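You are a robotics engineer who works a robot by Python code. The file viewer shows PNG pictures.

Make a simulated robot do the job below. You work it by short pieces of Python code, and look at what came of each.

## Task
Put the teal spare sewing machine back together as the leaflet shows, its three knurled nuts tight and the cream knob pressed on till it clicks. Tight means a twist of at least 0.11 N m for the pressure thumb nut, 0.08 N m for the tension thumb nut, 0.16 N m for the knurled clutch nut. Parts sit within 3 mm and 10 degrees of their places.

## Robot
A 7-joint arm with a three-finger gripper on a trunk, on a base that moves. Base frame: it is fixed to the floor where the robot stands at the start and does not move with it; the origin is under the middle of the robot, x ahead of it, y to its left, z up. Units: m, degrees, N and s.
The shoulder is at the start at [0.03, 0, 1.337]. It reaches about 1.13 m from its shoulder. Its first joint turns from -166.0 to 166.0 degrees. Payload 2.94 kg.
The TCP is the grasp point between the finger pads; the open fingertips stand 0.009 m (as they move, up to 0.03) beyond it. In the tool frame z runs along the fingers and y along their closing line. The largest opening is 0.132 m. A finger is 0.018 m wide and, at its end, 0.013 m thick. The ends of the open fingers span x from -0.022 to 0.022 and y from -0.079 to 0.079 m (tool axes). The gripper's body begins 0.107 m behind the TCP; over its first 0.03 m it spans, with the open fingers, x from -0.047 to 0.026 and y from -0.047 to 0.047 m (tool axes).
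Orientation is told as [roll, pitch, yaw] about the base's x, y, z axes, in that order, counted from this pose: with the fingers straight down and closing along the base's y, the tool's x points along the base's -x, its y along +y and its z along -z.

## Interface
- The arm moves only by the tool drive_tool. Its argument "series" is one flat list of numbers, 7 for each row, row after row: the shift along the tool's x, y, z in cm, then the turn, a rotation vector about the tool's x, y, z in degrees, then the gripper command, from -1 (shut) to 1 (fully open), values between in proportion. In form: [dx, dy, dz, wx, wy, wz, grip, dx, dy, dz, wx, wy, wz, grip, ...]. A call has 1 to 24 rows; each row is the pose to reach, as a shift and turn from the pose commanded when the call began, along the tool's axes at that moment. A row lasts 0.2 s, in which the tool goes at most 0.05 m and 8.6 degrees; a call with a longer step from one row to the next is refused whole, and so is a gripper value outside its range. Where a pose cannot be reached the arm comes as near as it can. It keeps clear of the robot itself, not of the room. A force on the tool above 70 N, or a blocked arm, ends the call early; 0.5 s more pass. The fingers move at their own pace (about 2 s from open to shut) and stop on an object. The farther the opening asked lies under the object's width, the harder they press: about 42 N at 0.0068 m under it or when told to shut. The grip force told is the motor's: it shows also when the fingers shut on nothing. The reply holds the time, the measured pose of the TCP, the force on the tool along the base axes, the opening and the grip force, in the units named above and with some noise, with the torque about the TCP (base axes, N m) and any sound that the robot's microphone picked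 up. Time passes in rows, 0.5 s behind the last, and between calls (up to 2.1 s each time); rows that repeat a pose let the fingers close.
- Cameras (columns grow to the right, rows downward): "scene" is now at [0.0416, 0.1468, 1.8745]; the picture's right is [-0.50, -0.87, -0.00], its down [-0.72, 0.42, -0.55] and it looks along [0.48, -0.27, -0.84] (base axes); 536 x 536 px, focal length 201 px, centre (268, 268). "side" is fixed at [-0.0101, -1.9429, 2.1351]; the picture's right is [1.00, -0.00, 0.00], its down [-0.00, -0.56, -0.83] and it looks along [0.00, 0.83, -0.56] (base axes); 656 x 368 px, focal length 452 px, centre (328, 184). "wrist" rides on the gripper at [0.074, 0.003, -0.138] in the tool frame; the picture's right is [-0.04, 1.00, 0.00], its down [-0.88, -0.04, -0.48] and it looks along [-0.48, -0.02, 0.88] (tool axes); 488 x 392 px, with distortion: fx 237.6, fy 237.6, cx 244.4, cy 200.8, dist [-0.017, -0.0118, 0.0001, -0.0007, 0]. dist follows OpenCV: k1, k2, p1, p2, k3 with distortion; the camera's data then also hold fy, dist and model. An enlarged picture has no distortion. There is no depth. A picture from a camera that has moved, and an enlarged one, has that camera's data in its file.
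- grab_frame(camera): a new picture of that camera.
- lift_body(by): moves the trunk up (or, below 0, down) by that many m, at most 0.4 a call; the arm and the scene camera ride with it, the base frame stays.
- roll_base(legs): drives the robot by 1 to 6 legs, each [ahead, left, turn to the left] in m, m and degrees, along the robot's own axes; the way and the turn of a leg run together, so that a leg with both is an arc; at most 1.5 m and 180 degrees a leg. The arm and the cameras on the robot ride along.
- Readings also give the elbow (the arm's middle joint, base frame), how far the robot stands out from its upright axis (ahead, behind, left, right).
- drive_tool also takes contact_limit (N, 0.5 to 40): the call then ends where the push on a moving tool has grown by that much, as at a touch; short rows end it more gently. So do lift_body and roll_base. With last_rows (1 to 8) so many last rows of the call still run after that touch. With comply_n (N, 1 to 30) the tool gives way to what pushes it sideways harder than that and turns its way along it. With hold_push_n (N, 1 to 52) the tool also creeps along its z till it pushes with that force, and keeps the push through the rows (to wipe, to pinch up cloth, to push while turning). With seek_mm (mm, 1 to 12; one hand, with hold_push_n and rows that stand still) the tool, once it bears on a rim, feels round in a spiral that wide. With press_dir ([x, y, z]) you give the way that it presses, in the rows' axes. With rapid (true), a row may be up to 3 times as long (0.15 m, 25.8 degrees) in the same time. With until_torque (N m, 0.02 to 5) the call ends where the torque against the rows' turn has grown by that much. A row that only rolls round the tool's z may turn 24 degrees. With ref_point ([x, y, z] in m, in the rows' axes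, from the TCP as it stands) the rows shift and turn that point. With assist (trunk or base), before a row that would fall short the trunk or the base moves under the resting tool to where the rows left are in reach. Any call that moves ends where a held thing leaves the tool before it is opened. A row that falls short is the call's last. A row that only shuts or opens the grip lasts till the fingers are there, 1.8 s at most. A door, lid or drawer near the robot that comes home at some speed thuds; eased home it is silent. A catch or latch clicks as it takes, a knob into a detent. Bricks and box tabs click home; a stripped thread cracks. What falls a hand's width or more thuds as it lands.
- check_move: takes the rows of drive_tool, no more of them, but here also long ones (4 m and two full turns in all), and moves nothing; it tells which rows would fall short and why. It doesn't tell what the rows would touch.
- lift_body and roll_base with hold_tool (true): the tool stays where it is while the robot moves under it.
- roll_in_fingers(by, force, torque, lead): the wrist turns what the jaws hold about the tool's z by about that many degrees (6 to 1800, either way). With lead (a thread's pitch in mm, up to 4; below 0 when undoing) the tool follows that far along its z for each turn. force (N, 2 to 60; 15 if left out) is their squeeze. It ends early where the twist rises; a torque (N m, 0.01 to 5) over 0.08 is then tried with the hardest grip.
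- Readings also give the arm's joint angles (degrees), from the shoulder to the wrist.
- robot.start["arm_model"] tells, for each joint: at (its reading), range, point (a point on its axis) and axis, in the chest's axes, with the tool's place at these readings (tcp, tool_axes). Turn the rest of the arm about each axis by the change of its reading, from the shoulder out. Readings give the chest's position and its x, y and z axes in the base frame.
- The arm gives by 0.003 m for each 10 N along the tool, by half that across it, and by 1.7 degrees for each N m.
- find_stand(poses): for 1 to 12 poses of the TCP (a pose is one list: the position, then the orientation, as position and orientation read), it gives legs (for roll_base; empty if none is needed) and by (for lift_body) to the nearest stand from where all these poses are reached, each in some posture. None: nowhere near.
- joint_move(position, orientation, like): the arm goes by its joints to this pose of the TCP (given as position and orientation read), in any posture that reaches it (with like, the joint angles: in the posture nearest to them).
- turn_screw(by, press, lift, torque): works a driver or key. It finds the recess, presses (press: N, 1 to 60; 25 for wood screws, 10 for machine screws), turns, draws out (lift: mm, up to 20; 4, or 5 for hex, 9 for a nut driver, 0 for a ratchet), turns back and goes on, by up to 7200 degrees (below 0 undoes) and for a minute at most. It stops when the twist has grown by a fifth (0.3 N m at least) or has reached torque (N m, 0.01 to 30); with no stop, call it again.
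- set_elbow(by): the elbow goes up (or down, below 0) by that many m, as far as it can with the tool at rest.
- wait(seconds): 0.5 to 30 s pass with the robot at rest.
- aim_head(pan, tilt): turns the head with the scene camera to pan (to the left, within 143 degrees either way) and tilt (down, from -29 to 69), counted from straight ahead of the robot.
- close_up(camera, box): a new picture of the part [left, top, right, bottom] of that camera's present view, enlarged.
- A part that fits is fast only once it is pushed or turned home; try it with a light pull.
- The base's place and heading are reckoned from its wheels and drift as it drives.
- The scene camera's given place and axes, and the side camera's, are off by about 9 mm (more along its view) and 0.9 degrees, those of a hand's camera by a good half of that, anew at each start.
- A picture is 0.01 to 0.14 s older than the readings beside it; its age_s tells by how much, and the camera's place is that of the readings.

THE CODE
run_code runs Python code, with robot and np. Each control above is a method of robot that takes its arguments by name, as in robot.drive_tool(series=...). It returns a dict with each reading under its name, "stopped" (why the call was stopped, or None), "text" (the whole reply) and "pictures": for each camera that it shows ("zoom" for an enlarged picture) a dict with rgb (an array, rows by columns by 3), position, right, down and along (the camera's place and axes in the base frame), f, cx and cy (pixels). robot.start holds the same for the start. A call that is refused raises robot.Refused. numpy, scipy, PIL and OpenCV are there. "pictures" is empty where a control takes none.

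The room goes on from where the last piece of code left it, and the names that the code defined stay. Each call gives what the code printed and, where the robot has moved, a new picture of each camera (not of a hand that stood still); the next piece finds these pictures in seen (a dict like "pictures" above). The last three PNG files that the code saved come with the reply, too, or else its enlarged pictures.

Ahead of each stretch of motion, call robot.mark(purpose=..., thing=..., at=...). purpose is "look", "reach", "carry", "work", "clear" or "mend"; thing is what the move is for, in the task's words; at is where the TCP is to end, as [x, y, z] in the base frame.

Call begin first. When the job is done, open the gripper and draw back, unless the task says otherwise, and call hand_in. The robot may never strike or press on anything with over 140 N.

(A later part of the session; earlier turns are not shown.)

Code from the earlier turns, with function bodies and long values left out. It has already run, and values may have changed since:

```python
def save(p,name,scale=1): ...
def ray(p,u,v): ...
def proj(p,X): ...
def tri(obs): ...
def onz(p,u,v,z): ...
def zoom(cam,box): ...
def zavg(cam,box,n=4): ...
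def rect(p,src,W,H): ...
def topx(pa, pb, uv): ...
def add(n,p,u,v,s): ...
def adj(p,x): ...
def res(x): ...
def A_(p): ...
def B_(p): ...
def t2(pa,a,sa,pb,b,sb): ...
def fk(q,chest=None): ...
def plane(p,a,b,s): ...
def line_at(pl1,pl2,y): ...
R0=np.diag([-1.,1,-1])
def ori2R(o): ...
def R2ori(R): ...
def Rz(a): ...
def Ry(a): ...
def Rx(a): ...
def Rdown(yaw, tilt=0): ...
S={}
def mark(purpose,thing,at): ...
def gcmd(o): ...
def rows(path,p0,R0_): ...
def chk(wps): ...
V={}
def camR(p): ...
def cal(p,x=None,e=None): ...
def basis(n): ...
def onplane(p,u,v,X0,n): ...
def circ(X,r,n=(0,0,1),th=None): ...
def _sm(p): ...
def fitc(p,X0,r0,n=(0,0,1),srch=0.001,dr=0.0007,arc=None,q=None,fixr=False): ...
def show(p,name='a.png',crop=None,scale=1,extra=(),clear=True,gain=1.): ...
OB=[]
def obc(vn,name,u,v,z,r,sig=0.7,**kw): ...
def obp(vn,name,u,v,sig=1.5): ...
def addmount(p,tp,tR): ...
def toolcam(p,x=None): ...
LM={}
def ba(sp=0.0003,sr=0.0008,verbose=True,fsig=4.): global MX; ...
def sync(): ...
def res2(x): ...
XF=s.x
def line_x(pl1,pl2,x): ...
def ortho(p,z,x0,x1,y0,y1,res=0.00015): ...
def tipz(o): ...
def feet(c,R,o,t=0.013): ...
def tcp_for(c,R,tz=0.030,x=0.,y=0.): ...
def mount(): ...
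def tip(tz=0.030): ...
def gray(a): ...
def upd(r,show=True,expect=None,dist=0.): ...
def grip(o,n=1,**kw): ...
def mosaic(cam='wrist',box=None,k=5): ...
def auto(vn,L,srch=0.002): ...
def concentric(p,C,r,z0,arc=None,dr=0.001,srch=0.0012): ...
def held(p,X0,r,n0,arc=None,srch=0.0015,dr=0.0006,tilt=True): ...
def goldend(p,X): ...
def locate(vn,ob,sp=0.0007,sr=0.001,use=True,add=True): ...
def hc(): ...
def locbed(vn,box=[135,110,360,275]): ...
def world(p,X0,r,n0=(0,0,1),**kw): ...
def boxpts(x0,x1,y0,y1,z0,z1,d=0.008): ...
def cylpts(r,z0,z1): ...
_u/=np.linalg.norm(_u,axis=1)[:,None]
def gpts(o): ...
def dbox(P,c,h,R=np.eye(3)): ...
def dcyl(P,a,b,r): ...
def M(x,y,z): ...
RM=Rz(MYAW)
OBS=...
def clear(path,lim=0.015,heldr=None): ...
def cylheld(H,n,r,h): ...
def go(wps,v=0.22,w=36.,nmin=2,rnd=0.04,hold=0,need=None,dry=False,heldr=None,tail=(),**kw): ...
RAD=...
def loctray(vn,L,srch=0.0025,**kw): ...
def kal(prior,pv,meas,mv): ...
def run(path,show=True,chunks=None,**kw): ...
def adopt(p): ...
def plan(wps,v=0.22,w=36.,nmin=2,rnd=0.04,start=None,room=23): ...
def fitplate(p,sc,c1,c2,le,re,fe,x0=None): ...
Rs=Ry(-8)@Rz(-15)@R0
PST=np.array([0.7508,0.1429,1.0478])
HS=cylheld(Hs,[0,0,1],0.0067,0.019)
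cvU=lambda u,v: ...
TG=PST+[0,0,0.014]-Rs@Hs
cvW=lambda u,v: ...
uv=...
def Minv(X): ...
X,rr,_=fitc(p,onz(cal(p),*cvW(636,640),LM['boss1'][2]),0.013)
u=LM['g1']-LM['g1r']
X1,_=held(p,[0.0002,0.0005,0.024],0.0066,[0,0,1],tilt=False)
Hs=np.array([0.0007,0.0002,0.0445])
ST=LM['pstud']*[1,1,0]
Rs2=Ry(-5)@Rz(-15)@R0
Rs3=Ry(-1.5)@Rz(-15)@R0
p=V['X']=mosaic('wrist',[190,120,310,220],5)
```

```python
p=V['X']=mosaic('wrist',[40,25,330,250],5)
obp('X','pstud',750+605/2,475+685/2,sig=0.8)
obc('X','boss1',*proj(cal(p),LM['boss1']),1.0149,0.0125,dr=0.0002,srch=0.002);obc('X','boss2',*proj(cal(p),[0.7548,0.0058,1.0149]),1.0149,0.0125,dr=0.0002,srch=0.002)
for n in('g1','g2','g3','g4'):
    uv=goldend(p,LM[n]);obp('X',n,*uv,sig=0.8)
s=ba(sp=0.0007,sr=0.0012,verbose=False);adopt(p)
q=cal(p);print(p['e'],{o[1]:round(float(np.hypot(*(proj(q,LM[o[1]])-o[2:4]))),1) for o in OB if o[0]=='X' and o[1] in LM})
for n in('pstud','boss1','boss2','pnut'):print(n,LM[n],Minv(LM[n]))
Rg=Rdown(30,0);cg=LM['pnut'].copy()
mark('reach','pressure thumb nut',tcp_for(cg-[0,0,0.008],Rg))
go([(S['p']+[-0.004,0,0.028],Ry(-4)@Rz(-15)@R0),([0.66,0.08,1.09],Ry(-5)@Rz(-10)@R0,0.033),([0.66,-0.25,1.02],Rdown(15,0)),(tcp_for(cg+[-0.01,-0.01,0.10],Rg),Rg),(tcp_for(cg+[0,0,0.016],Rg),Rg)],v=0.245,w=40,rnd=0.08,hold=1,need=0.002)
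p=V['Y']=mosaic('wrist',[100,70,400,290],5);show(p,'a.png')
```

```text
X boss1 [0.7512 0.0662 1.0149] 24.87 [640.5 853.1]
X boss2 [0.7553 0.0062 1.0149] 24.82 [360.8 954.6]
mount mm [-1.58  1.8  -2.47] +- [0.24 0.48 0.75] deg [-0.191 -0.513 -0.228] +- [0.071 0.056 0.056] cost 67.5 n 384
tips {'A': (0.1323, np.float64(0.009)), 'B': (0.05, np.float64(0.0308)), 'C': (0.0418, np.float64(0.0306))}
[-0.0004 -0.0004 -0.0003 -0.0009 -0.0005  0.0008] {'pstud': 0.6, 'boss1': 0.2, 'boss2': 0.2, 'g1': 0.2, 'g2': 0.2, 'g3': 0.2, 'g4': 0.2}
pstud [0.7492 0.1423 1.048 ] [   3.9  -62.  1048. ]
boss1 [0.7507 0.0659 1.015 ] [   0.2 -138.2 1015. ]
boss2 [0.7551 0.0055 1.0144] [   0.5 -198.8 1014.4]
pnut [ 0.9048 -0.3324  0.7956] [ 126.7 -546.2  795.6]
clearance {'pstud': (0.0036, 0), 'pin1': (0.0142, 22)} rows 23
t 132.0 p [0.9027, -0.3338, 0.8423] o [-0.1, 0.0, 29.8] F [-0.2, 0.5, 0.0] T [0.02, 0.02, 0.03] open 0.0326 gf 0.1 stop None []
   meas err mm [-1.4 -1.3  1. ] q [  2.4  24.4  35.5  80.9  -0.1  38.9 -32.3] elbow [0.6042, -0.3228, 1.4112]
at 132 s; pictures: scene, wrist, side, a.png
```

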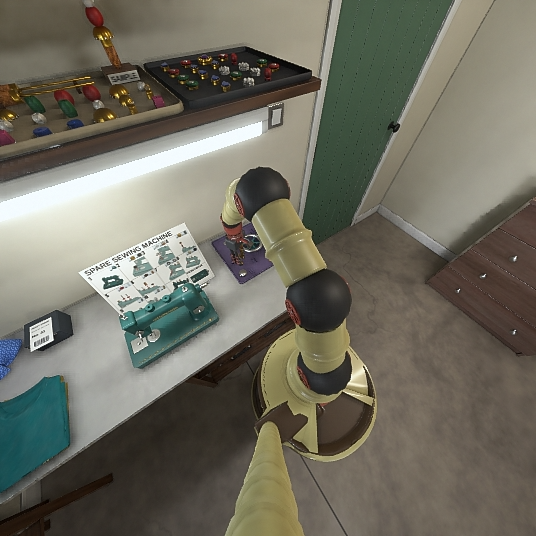

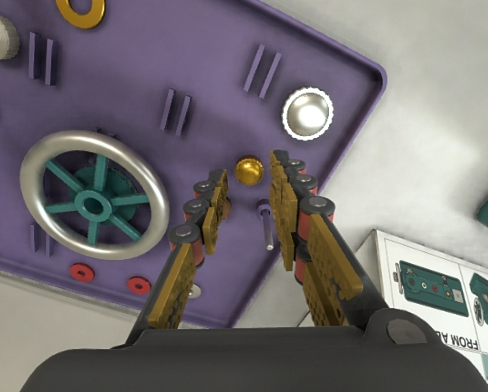

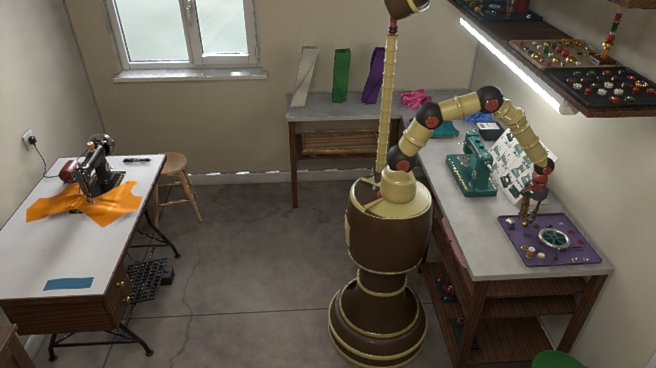

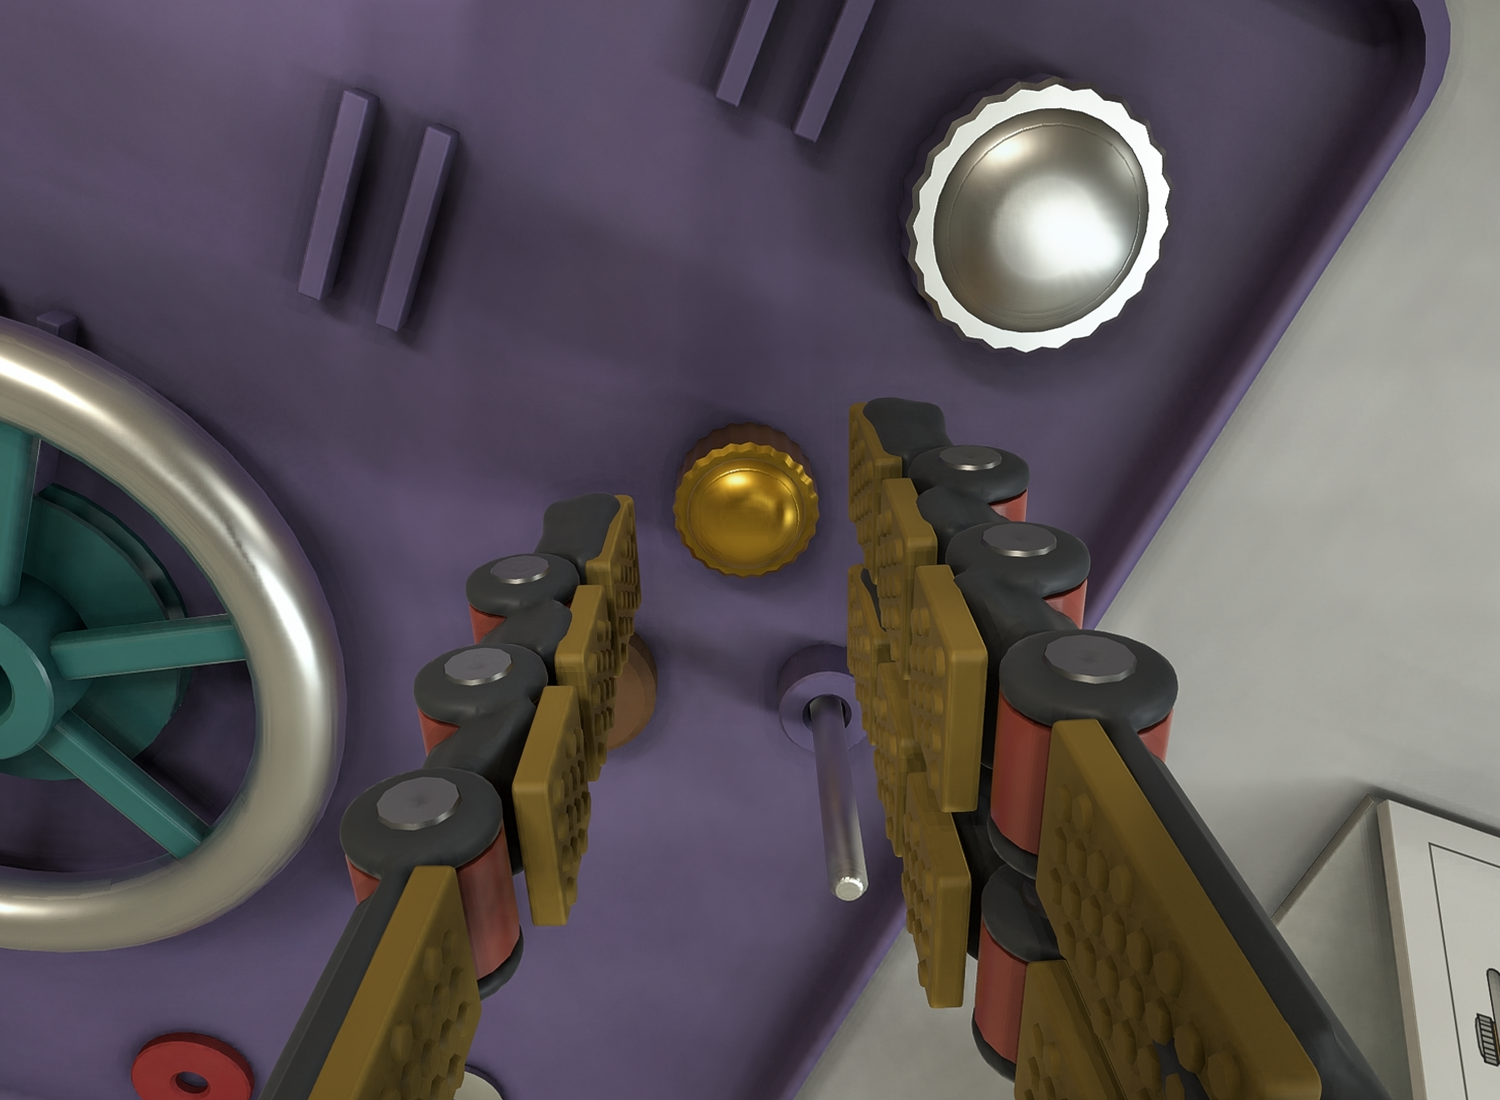

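```python
RAD.update(cnut=0.01594,pnut=0.00993,boss1=0.01242,boss2=0.01242)
p=V['Y'];ob=[(n,fitc(p,LM[n],RAD[n],srch=0.0025,dr=0.0002)[2]) for n in('cnut','pnut','hold1','red2')]+[('pin1',(849,888))]
locate('Y',ob)
cg=LM['pnut']-[0,0,0.009]
r=go([(tcp_for(cg,Rg),Rg)],v=0.03,hold=2,contact_limit=3)
p=V['Z']=mosaic('wrist',[205,140,290,210],6)
X,rr,_=fitc(p,LM['pnut'],0.0099,srch=0.002,dr=0.0002);d=S['R'].T@(X-S['p'])*1000;print('in tool',d)
if not r['stopped'] and abs(d[0])<0.8 and abs(d[1])<2:
    grip(0.020,2)
    p=V['Z']=mosaic('wrist',[205,140,290,210],6)
    X,rr,_=fitc(p,LM['pnut'],0.0099,srch=0.002,dr=0.0002);d=S['R'].T@(X-S['p'])*1000;print('in tool',d,rr*2)
    print(held(p,d/1000,0.00993,[0,0,1],dr=0.0002))
show(p,'a.png',scale=2)
```

```text
loc Y [-0.16 -0.11  0.02] [0.   0.   0.02] {'cnut': 0.6, 'pnut': 9.1, 'hold1': 1.6, 'red2': 0.3, 'pin1': 0.4}
t 134.0 p [0.9052, -0.3309, 0.8171] o [-0.1, 0.0, 29.8] F [-1.0, 0.3, 0.2] T [-0.02, -0.03, 0.0] open 0.0326 gf 0.1 stop None ['mean force: [-0.08, 0.09, -0.03]']
   meas err mm [-0.3  1.   0.3] q [  2.3  26.7  36.3  79.9   0.   36.8 -32.2] elbow [0.6175, -0.3192, 1.3944]
in tool [-0.7583  0.2552 21.2072]
t 135.5 p [0.9052, -0.3309, 0.8175] o [-0.1, 0.2, 29.8] F [0.7, 0.0, -1.1] T [-0.01, -0.01, -0.03] open 0.0238 gf 19.9 stop None ['mean force: [-0.09, 0.1, -0.1]']
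in tool [-0.7755  0.0372 21.5325] 0.0198
(array([-0.001 ,  0.    ,  0.0221]), array([-0.0069, -0.0024,  1.    ]))
at 136 s; pictures: scene, wrist, side, a.png
```

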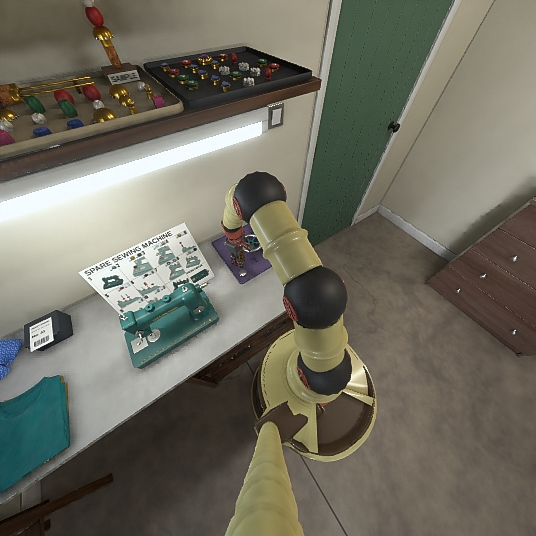

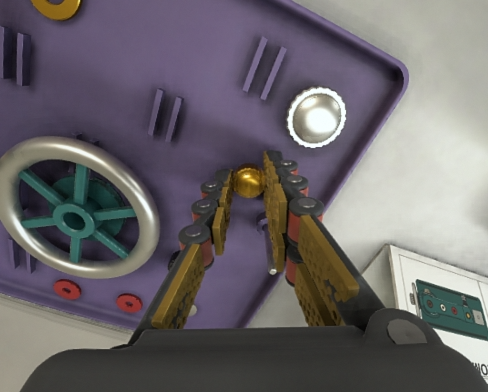

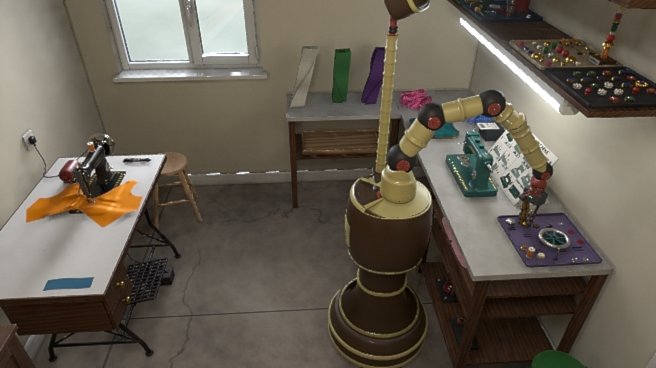

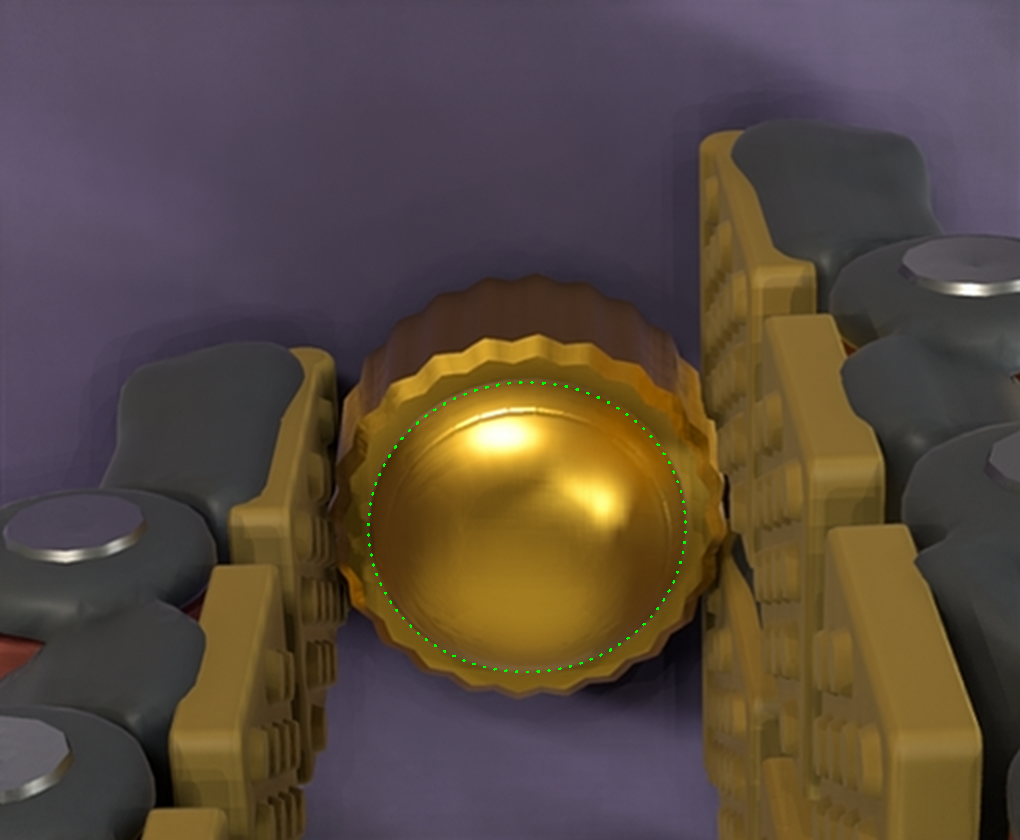

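```python
Hn=np.array([-0.0008,0,0.0337]);HN=cylheld(Hn,[0,0,1],0.0125,0.012)
OBS['pspring']=lambda P:dcyl(P,[LM['pstud'][0],LM['pstud'][1],1.0],[LM['pstud'][0],LM['pstud'][1],1.0355],.007)
Rn=Rdown(110,0)
TG=LM['pstud']+[0,0,0.008]-Rn@Hn
mark('carry','pressure thumb nut',LM['pstud']-Rn@Hn)
go([(S['p']+[-0.003,-0.003,0.08],Rg),([0.68,-0.22,1.06],Rdown(60,0)),([0.68,0.09,1.095],Rdown(105,0)),(TG+[-0.02,-0.005,0.002],Rn),(TG,Rn)],v=0.245,w=42,rnd=0.08,hold=2,need=0.003,heldr=HN)
p=V['a']=mosaic('wrist',[30,20,420,270],5)
q=cal(p);show(p,'a.png',extra=[proj(q,LM[n]) for n in('pstud','boss1','boss2','g1','g2','g3','g4','nplate')])
```

```text
clearance {'pstud': (0.0096, 19), 'lamp': (0.0024, 21), 'bench': (0.0052, 0), 'pin1': (0.0137, 0)} rows 22
Traceback (most recent call last):
  File "code69", line 7, in <module>
    go([(S['p']+[-0.003,-0.003,0.08],Rg),([0.68,-0.22,1.06],Rdown(60,0)),([0.68,0.09,1.095],Rdown(105,0)),(TG+[-0.02,-0.005,0.002],Rn),(TG,Rn)],v=0.245,w=42,rnd=0.08,hold=2,need=0.003,heldr=HN)
    ~~^^^^^^^^^^^^^^^^^^^^^^^^^^^^^^^^^^^^^^^^^^^^^^^^^^^^^^^^^^^^^^^^^^^^^^^^^^^^^^^^^^^^^^^^^^^^^^^^^^^^^^^^^^^^^^^^^^^^^^^^^^^^^^^^^^^^^^^^^^^^^^^^^^^^^^^^^^^^^^^^^^^^^^^^^^^^^^^^^^^^^^^^^^^
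  File "code42", line 34, in go
    if d<need: raise RuntimeError('too close')
               ^^^^^^^^^^^^^^^^^^^^^^^^^^^^^^^
RuntimeError: too close
at 136 s; pictures: none, as the robot has not moved
```

```python
zl_=zavg('side',[520,75,629,136],3);save(zl_,'a.png',2)
zw_=zavg('side',[490,135,599,196],3)
sdq=adj(zw_,XF[6:12]);wc=S['p']+S['R']@[0,0,-0.268]
nn=wc-sdq['position'];show(zw_,'b.png',scale=2,extra=[proj(sdq,wc),proj(sdq,circ(wc,0.045,nn))])
zsc=zavg('scene',[215,85,304,174],3);save(zsc,'c.png',2)
```

```text
at 136 s; pictures: a.png, b.png, c.png
```

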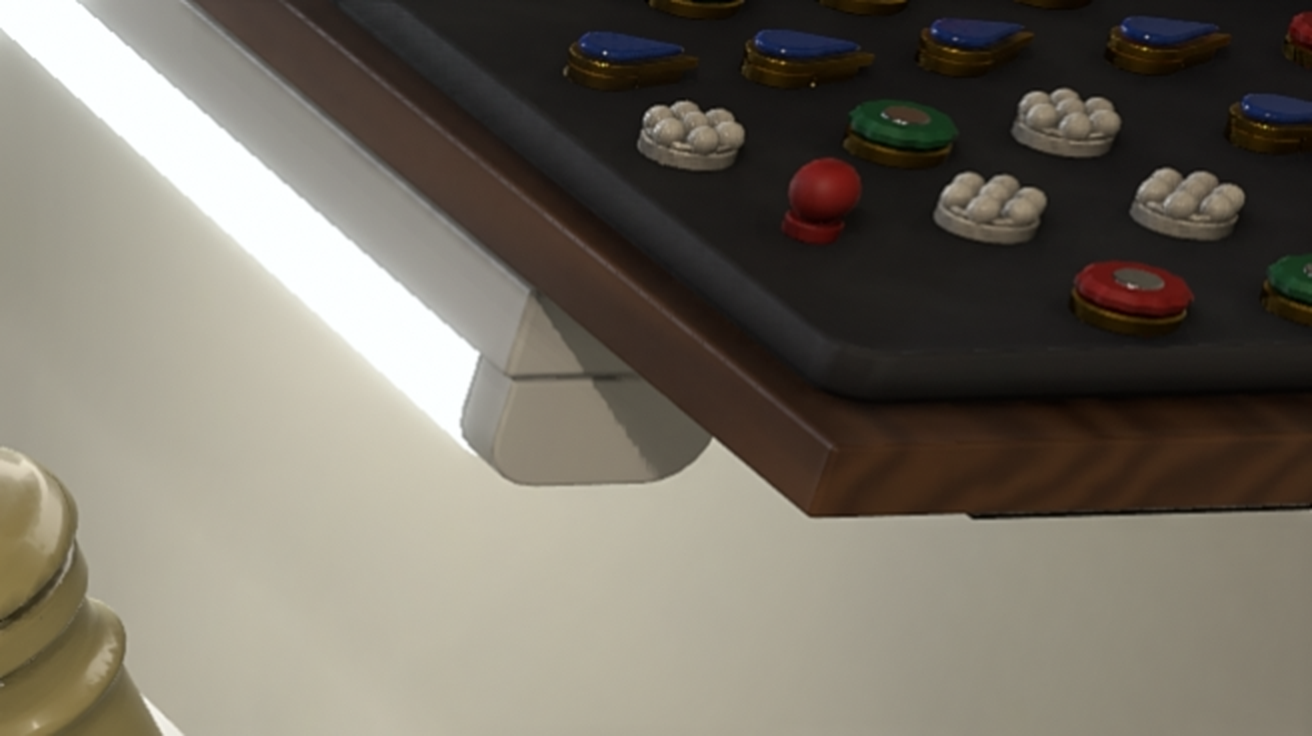

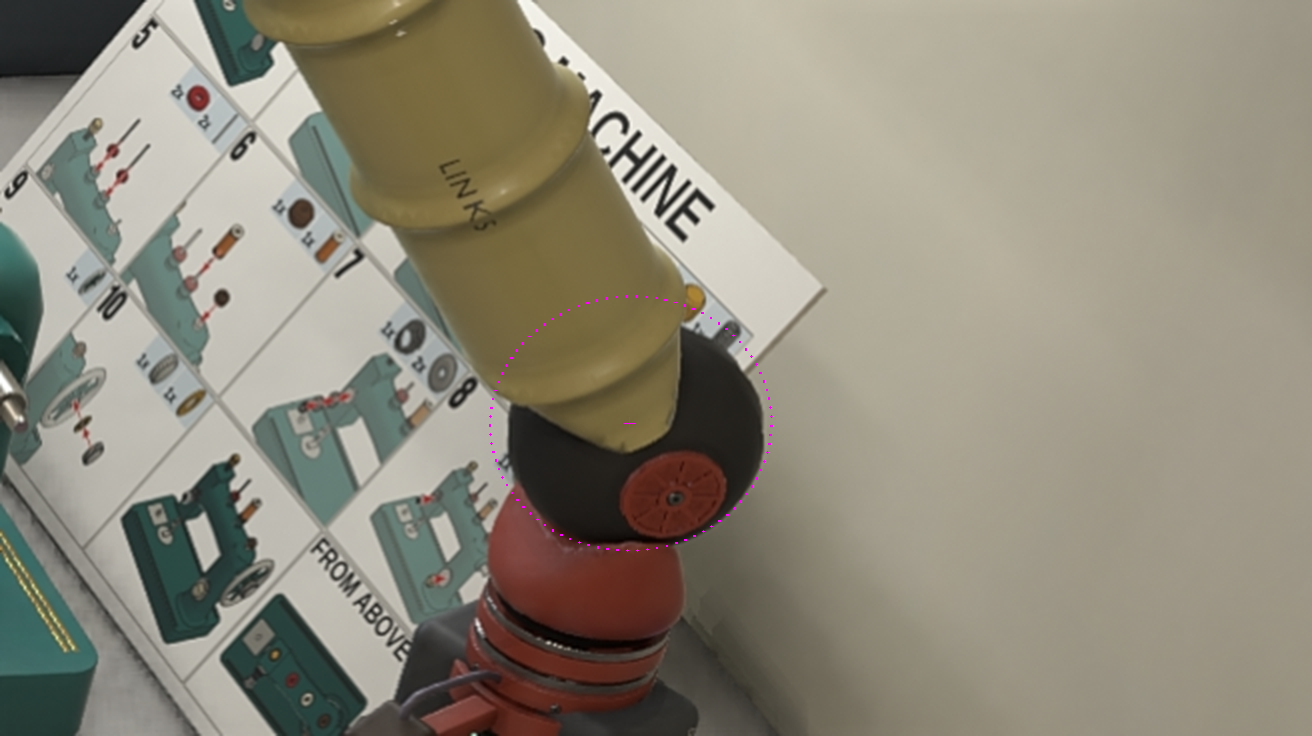

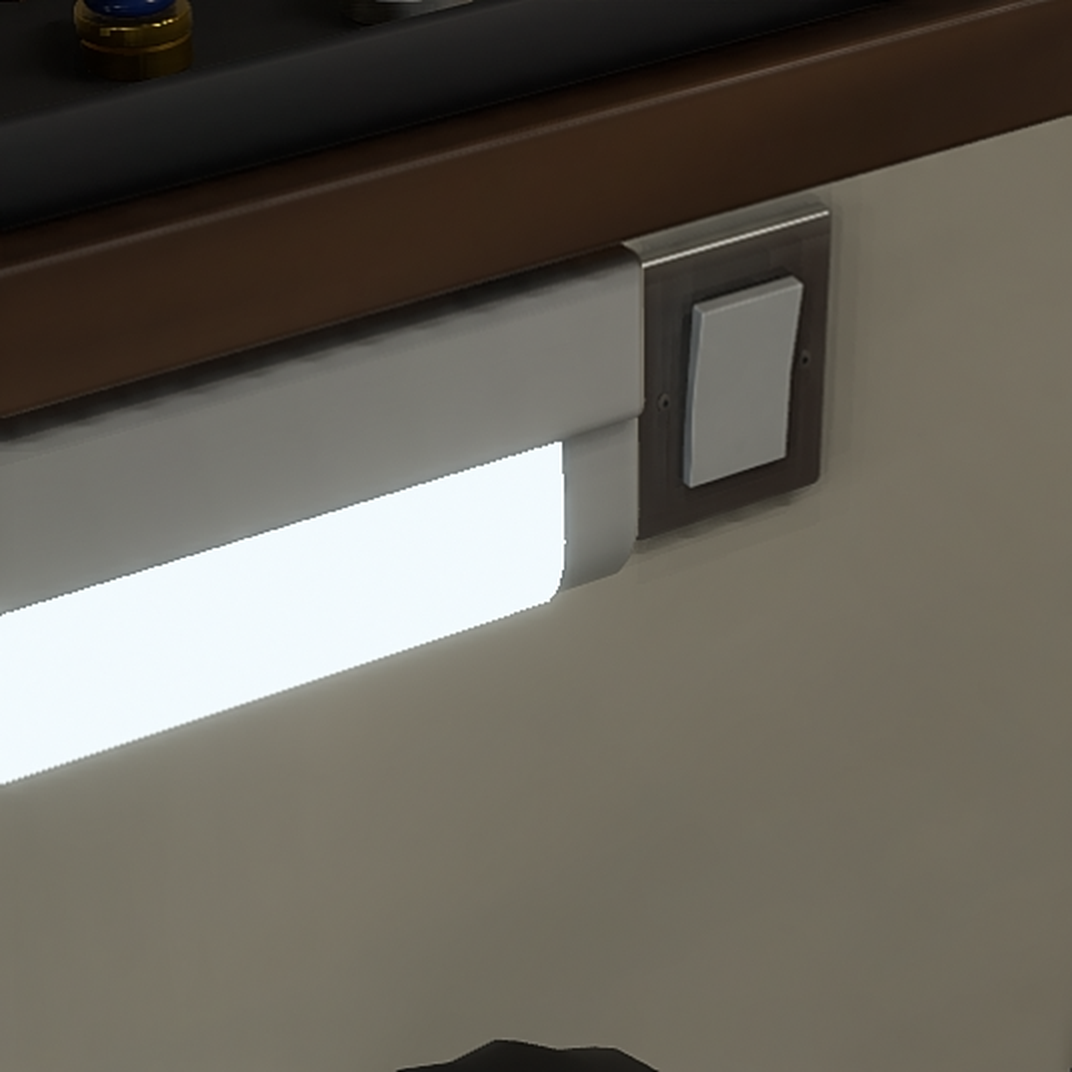

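```python
BODY=np.vstack([boxpts(-.026,.026,-.047,.047,-.165,-.107),boxpts(-.047,-.026,-.025,.025,-.16,-.115),boxpts(.066,.097,-.016,.02,-.168,-.134),boxpts(.03,.066,-.006,.01,-.175,-.145),cylpts(.038,-.2,-.15),cylpts(.038,-.25,-.2),_u*0.043+[0,0,-.268]])
OBS['lamp']=lambda P:dbox(P,np.array([.825,0,1.445]),[.038,.6,.035],Rz(4.3))
go([(S['p']+[-0.003,-0.003,0.08],Rg),([0.68,-0.22,1.06],Rdown(60,0)),([0.68,0.09,1.095],Rdown(105,0)),(TG+[-0.02,-0.005,0.002],Rn),(TG,Rn)],v=0.245,w=42,rnd=0.08,hold=2,need=0.003,heldr=HN)
p=V['a']=mosaic('wrist',[30,20,420,270],5)
q=cal(p);show(p,'a.png',extra=[proj(q,LM[n]) for n in('pstud','boss1','boss2','g1','g2','g3','g4','nplate')])
```

```text
clearance {'pstud': (0.0096, 19), 'bench': (0.0052, 0), 'pin1': (0.0137, 0)} rows 22
t 140.4 p [0.7472, 0.1411, 1.0907] o [-0.1, -0.2, 110.1] F [0.6, -0.6, -0.7] T [-0.02, 0.03, 0.0] open 0.0238 gf 19.4 stop None ['mean force: [0.5, 0.22, -0.39]']
   meas err mm [-2.1 -0.4  0.8] q [-45.   16.2  21.9  76.    0.2  65.4 -65.3] elbow [0.4651, -0.143, 1.4927]
at 140 s; pictures: scene, wrist, side, a.png
```

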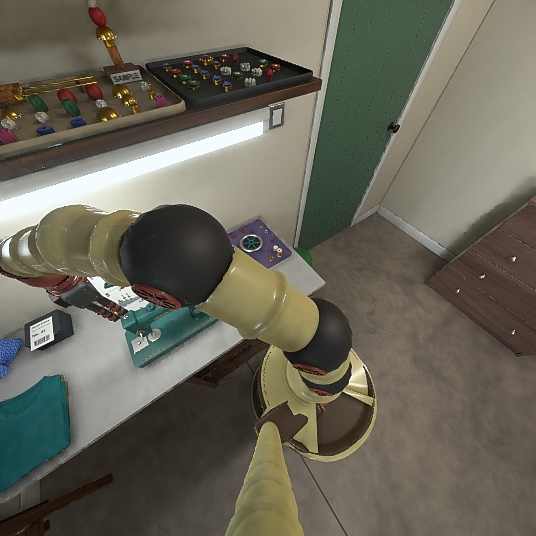

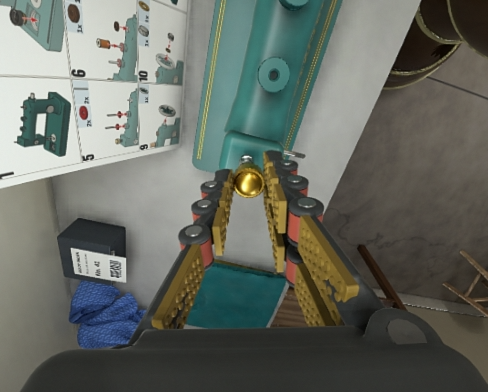

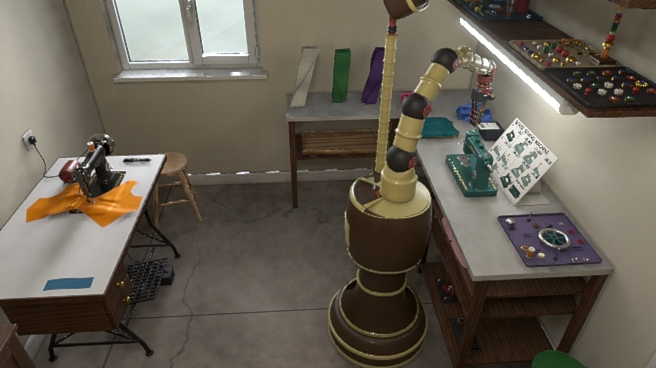

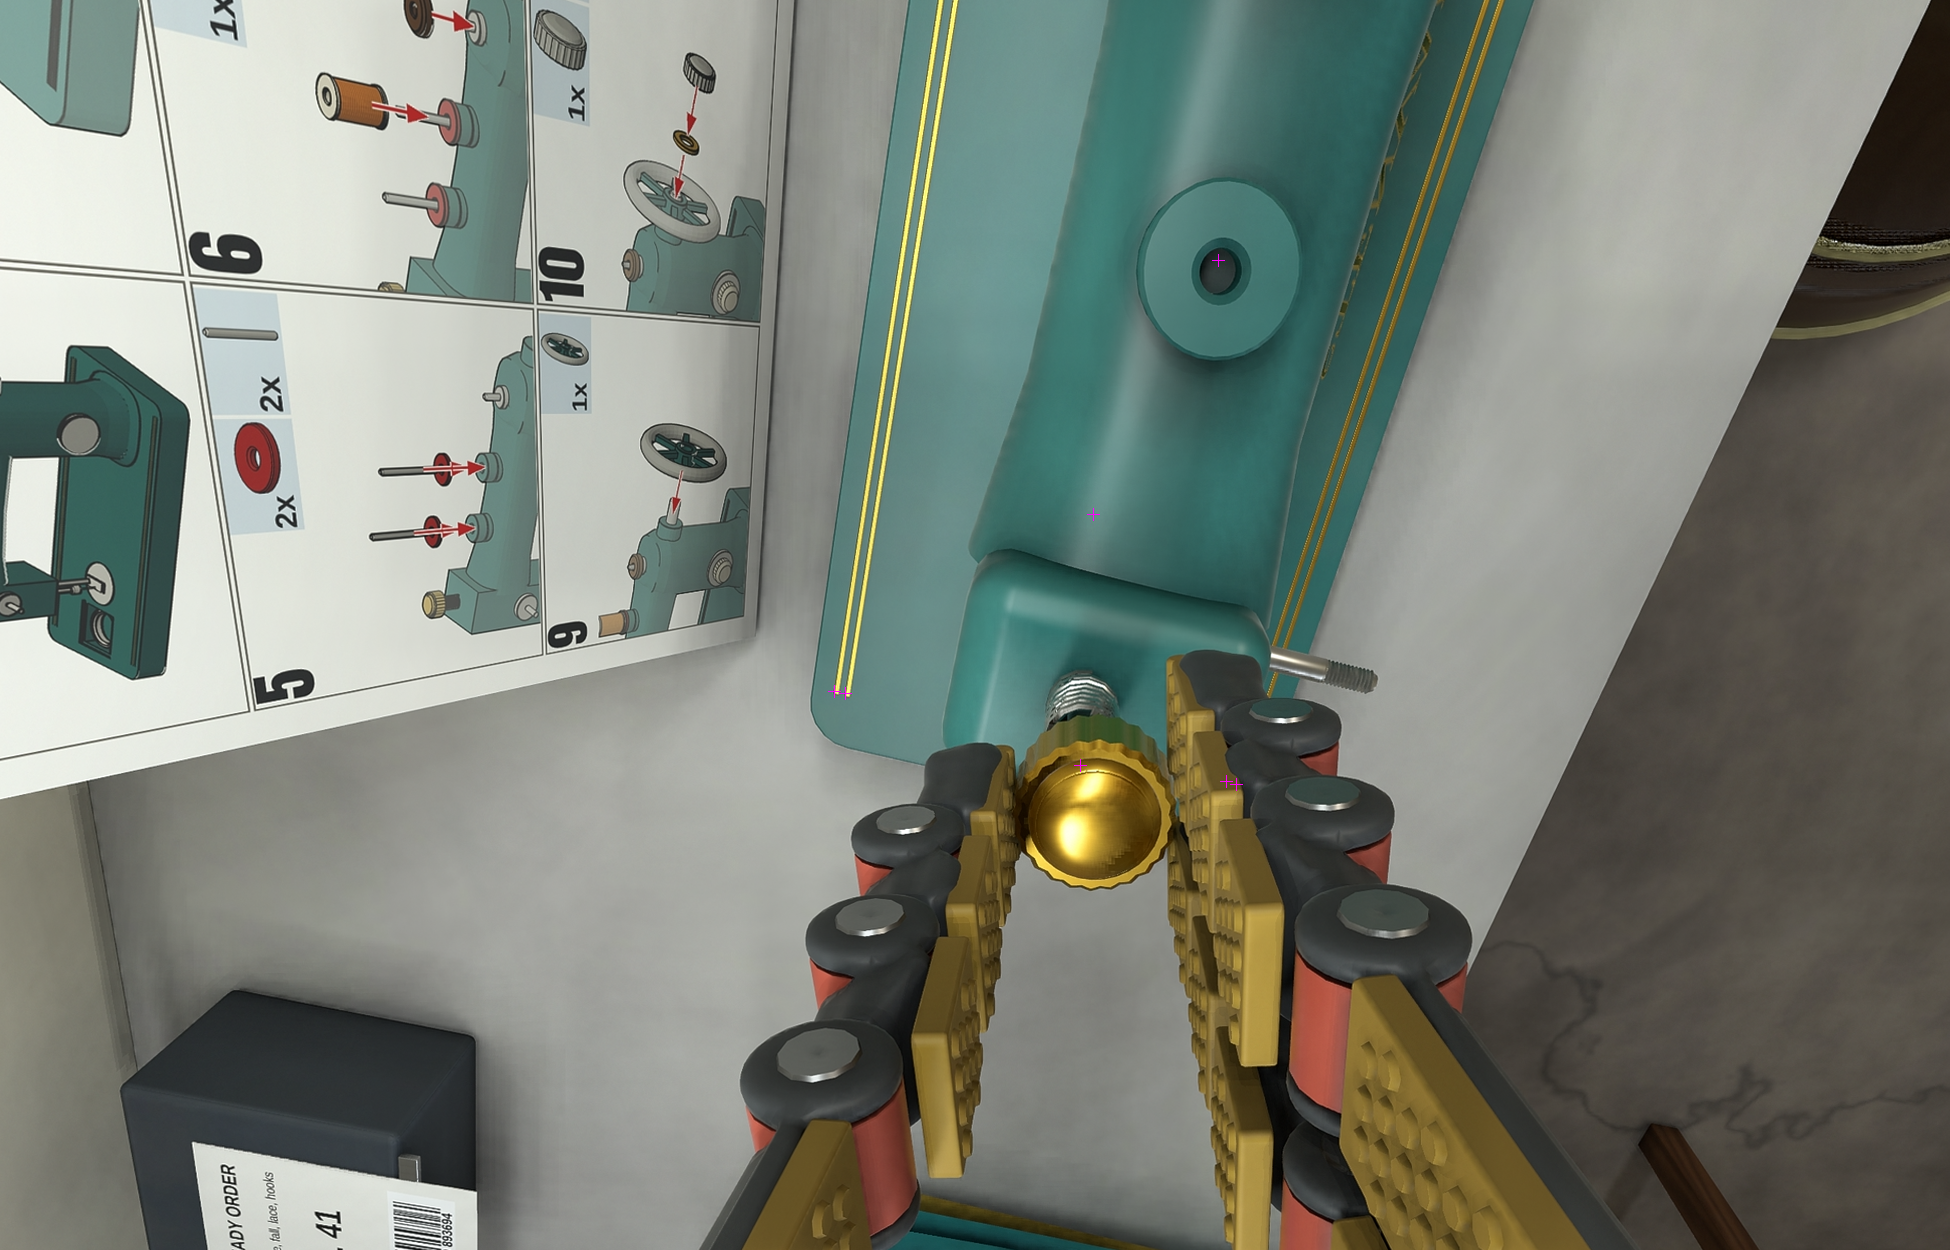

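```python
p=V['a']
X,rr,uv=fitc(p,LM['boss1'],0.0124,srch=0.002,dr=0.0002);print(X-LM['boss1'],rr*2);obp('a','boss1',*uv,sig=0.7)
for n in('g3','g4'):
    uv=goldend(p,LM[n]);obp('a',n,*uv,sig=0.8)
obp('a','tstud',1376,682);obp('U','tstud',1300+447/1.5,440/1.5)
s=ba(sp=0.0007,sr=0.0012,verbose=False);adopt(p)
q=cal(p);print(p['e'],{o[1]:round(float(np.hypot(*(proj(q,LM[o[1]])-o[2:4]))),1) for o in OB if o[0]=='a' and o[1] in LM})
print(LM['tstud'],Minv(LM['tstud']),Minv(LM['pstud']))
X,rr,uv=fitc(p,LM['boss1'],0.0124,srch=0.001,dr=0.0002);print(rr*2)
Xn,nn=held(p,[-0.0008,0,0.0215],0.0099,[0,0,1],dr=0.0002);print(Xn*1000,nn)
print('nut vs stud',(S['p']+S['R']@Hn-LM['pstud'])*1000,'c',(S['c']-S['p'])*1000)
show(p,'a.png',crop=(960,620,1420,920),scale=3,extra=[proj(q,circ(LM['pstud']*[1,1,0]+[0,0,1.0165],0.0066))])
```

```text
[-0.0009  0.0013  0.    ] 0.024759666666666666
mount mm [-1.59  1.53 -2.62] +- [0.21 0.45 0.73] deg [-0.239 -0.513 -0.216] +- [0.053 0.047 0.053] cost 86.9 n 416
tips {'A': (0.1323, np.float64(0.009)), 'B': (0.05, np.float64(0.031)), 'C': (0.0418, np.float64(0.0309))}
[ 0.0005 -0.0007  0.0003 -0.     -0.0002 -0.0002] {'boss1': 0.2, 'g3': 0.1, 'g4': 0.1, 'tstud': 1.0}
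[0.6759 0.1369 0.9503] [-69.5 -62.6 950.3] [   3.7  -61.9 1048.1]
0.0248
[ 0.2828  0.0343 19.9018] [0.0046 0.0156 0.9999]
nut vs stud [-1.1849 -1.2544  8.9895] c [ 0.1344  0.0945 -0.0936]
at 140 s; pictures: a.png
```

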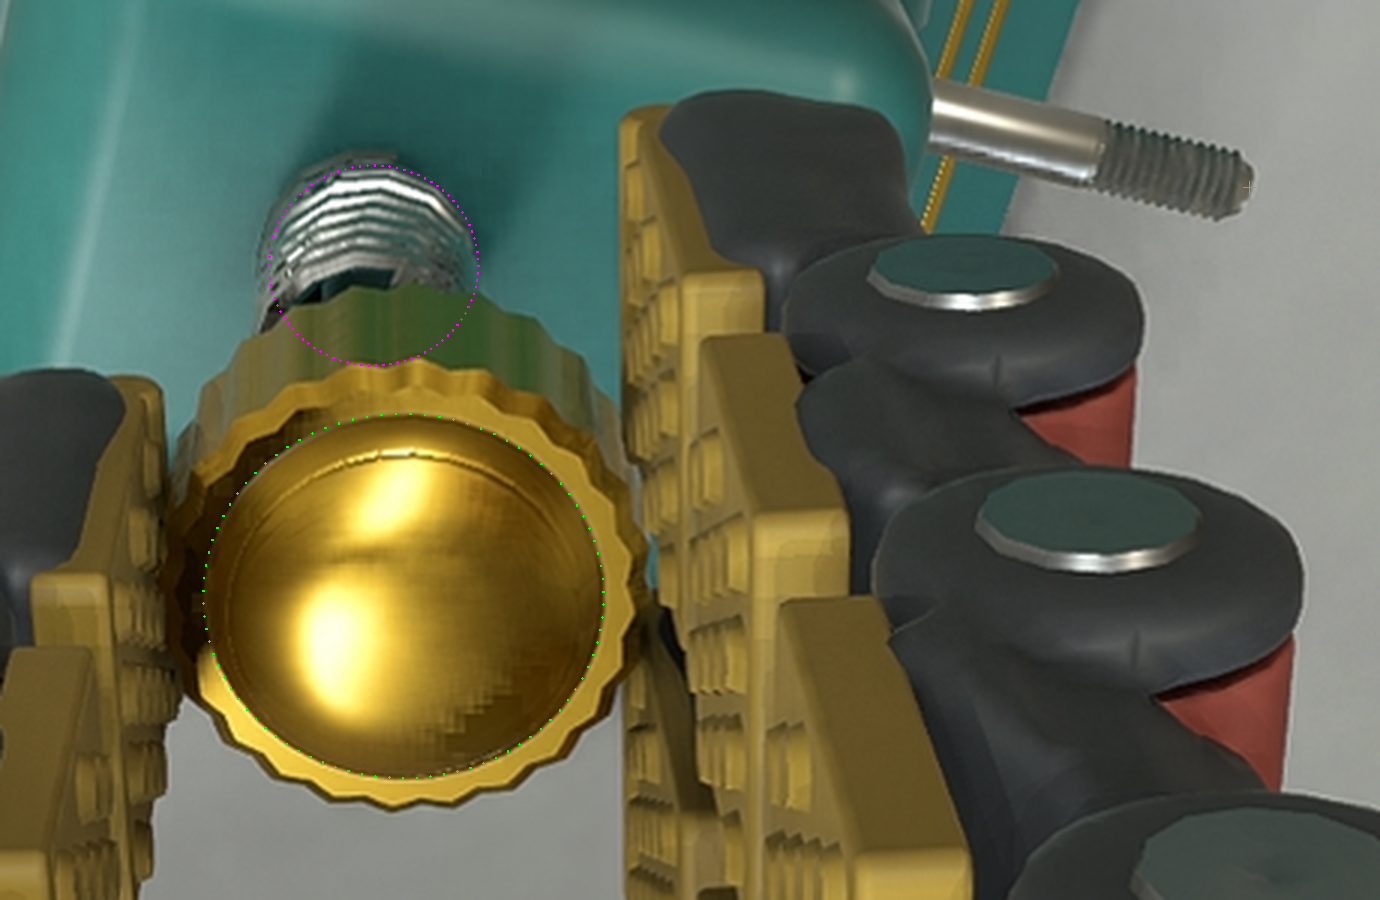

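```python
Hn=np.array([-0.00045,0,0.0337])
def loctop(vn,box=[150,20,340,215],L=('boss1',),G=('g3','g4')):
    p=V[vn]=mosaic('wrist',box,5);ob=[]
    for n in L:
        X,rr,uv=fitc(p,LM[n],RAD[n],srch=0.002,dr=0.0002);ob.append((n,uv))
    locate(vn,ob,use=False,add=False)
    for n in G: ob.append((n,goldend(p,LM[n])))
    locate(vn,ob,add=False);return p
ST=LM['pstud'].copy()
r=go([(ST+[0,0,0.005]-Rn@Hn,Rn),(ST+[0,0,0.0015]-Rn@Hn,Rn)],v=0.012,rnd=0.001,hold=2,contact_limit=3)
p=loctop('b');print('nut vs stud',(S['p']+S['R']@Hn-ST)*1000,'c',(S['c']-S['p'])*1000)
```

```text
t 142.2 p [0.7488, 0.1423, 1.0826] o [-0.1, -0.2, 110.1] F [-0.4, 1.0, 0.1] T [0.02, -0.02, -0.02] open 0.0238 gf 19.7 stop None ['mean force: [0.23, 0.43, -0.57]']
   meas err mm [-0.2  1.   0. ] q [-45.   16.7  22.2  75.9   0.2  64.8 -65.3] elbow [0.4667, -0.1395, 1.4905]
loc b [ 0.31 -0.11 -0.03] [-0. -0.  0.] {'boss1': 0.0}
loc b [ 0.34 -0.14  0.66] [0.06 0.01 0.03] {'boss1': 0.2, 'g3': 0.2, 'g4': 0.3}
nut vs stud [0.1848 0.6046 2.1884] c [-0.0932 -0.2634 -0.3425]
at 142 s; pictures: scene, wrist, side, 777_zoom.png, 778_zoom.png, 779_zoom.png
```

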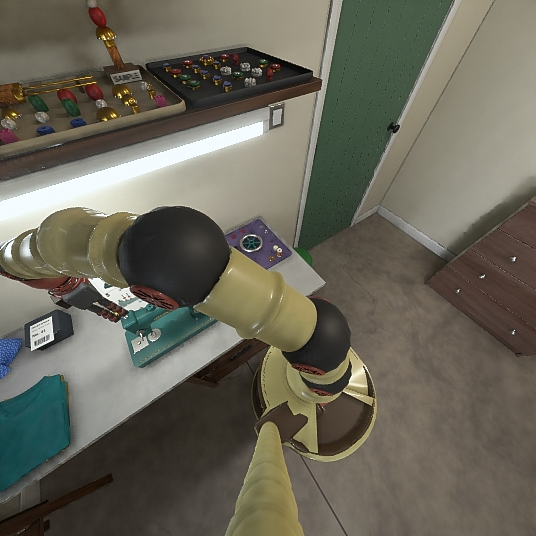

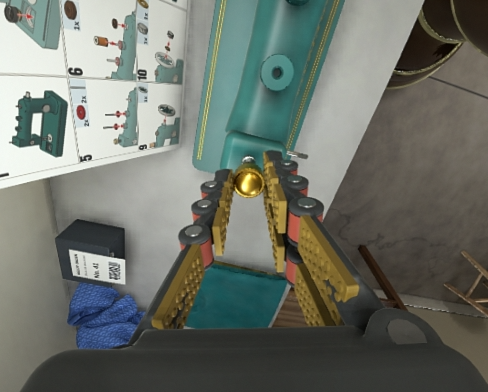

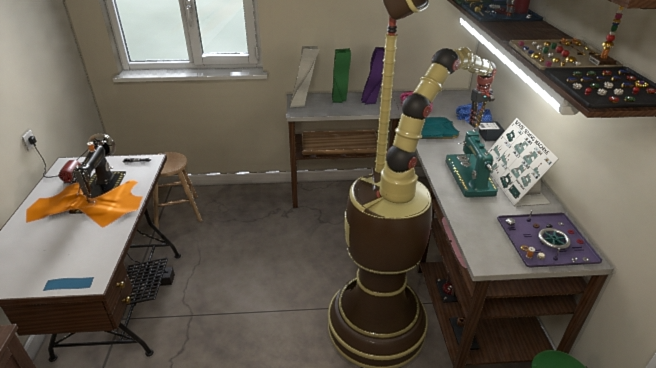

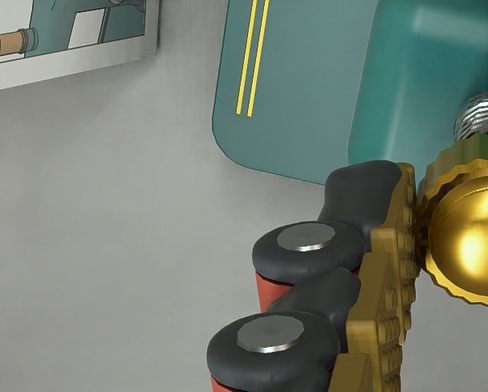

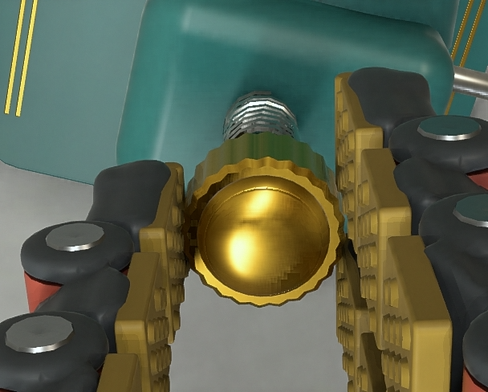

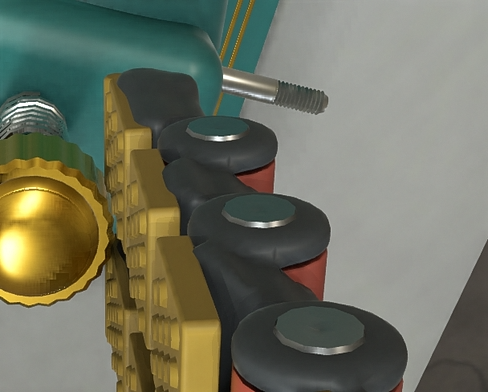

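```python
mark('work','pressure thumb nut',ST-[0,0,0.012]-Rn@Hn)
r=go([(ST+[0,0,0.0005]-Rn@Hn,Rn),(ST-[0,0,0.013]-Rn@Hn,Rn)],v=0.006,rnd=0.001,contact_limit=4)
p=loctop('b');print('nut vs stud',(S['p']+S['R']@Hn-ST)*1000)
Xn,nn=held(p,[-0.0005,0,0.0215],0.0099,[0,0,1],dr=0.0002);print(Xn*1000,nn)
show(p,'a.png',crop=(340,600,700,950),scale=2.5)
save(zavg('side',[466,115,502,145],3),'b.png',2)
```

```text
t 144.6 p [0.7502, 0.1422, 1.0752] o [-0.3, 0.2, 110.0] F [3.0, -0.5, -0.4] T [0.04, 0.02, -0.01] open 0.0238 gf 19.8 stop stopped in row 9: the force on the tool changed by as much as was asked; the commanded pose now lies on the row's line, as far along as the tool got ["stopped in row 9: the force on the tool changed by as much as was asked; the commanded pose now lies on the row's line, as far along as the tool got"]
   meas err mm [0.5 0.3 6.1] q [-45.2  16.7  22.6  76.4  -0.4  63.8 -64.8] elbow [0.4659, -0.1387, 1.4891]
loc b [-0.45 -0.25  0.05] [-0.  0. -0.] {'boss1': 0.0}
loc b [-0.41 -0.25  0.39] [ 0.01 -0.02 -0.02] {'boss1': 0.1, 'g3': 0.1, 'g4': 0.1}
nut vs stud [ 0.3406 -0.0515 -6.5036]
[ 0.0995 -0.0166 20.4303] [-0.0075  0.0171  0.9998]
at 145 s; pictures: scene, wrist, side, a.png, b.png
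```

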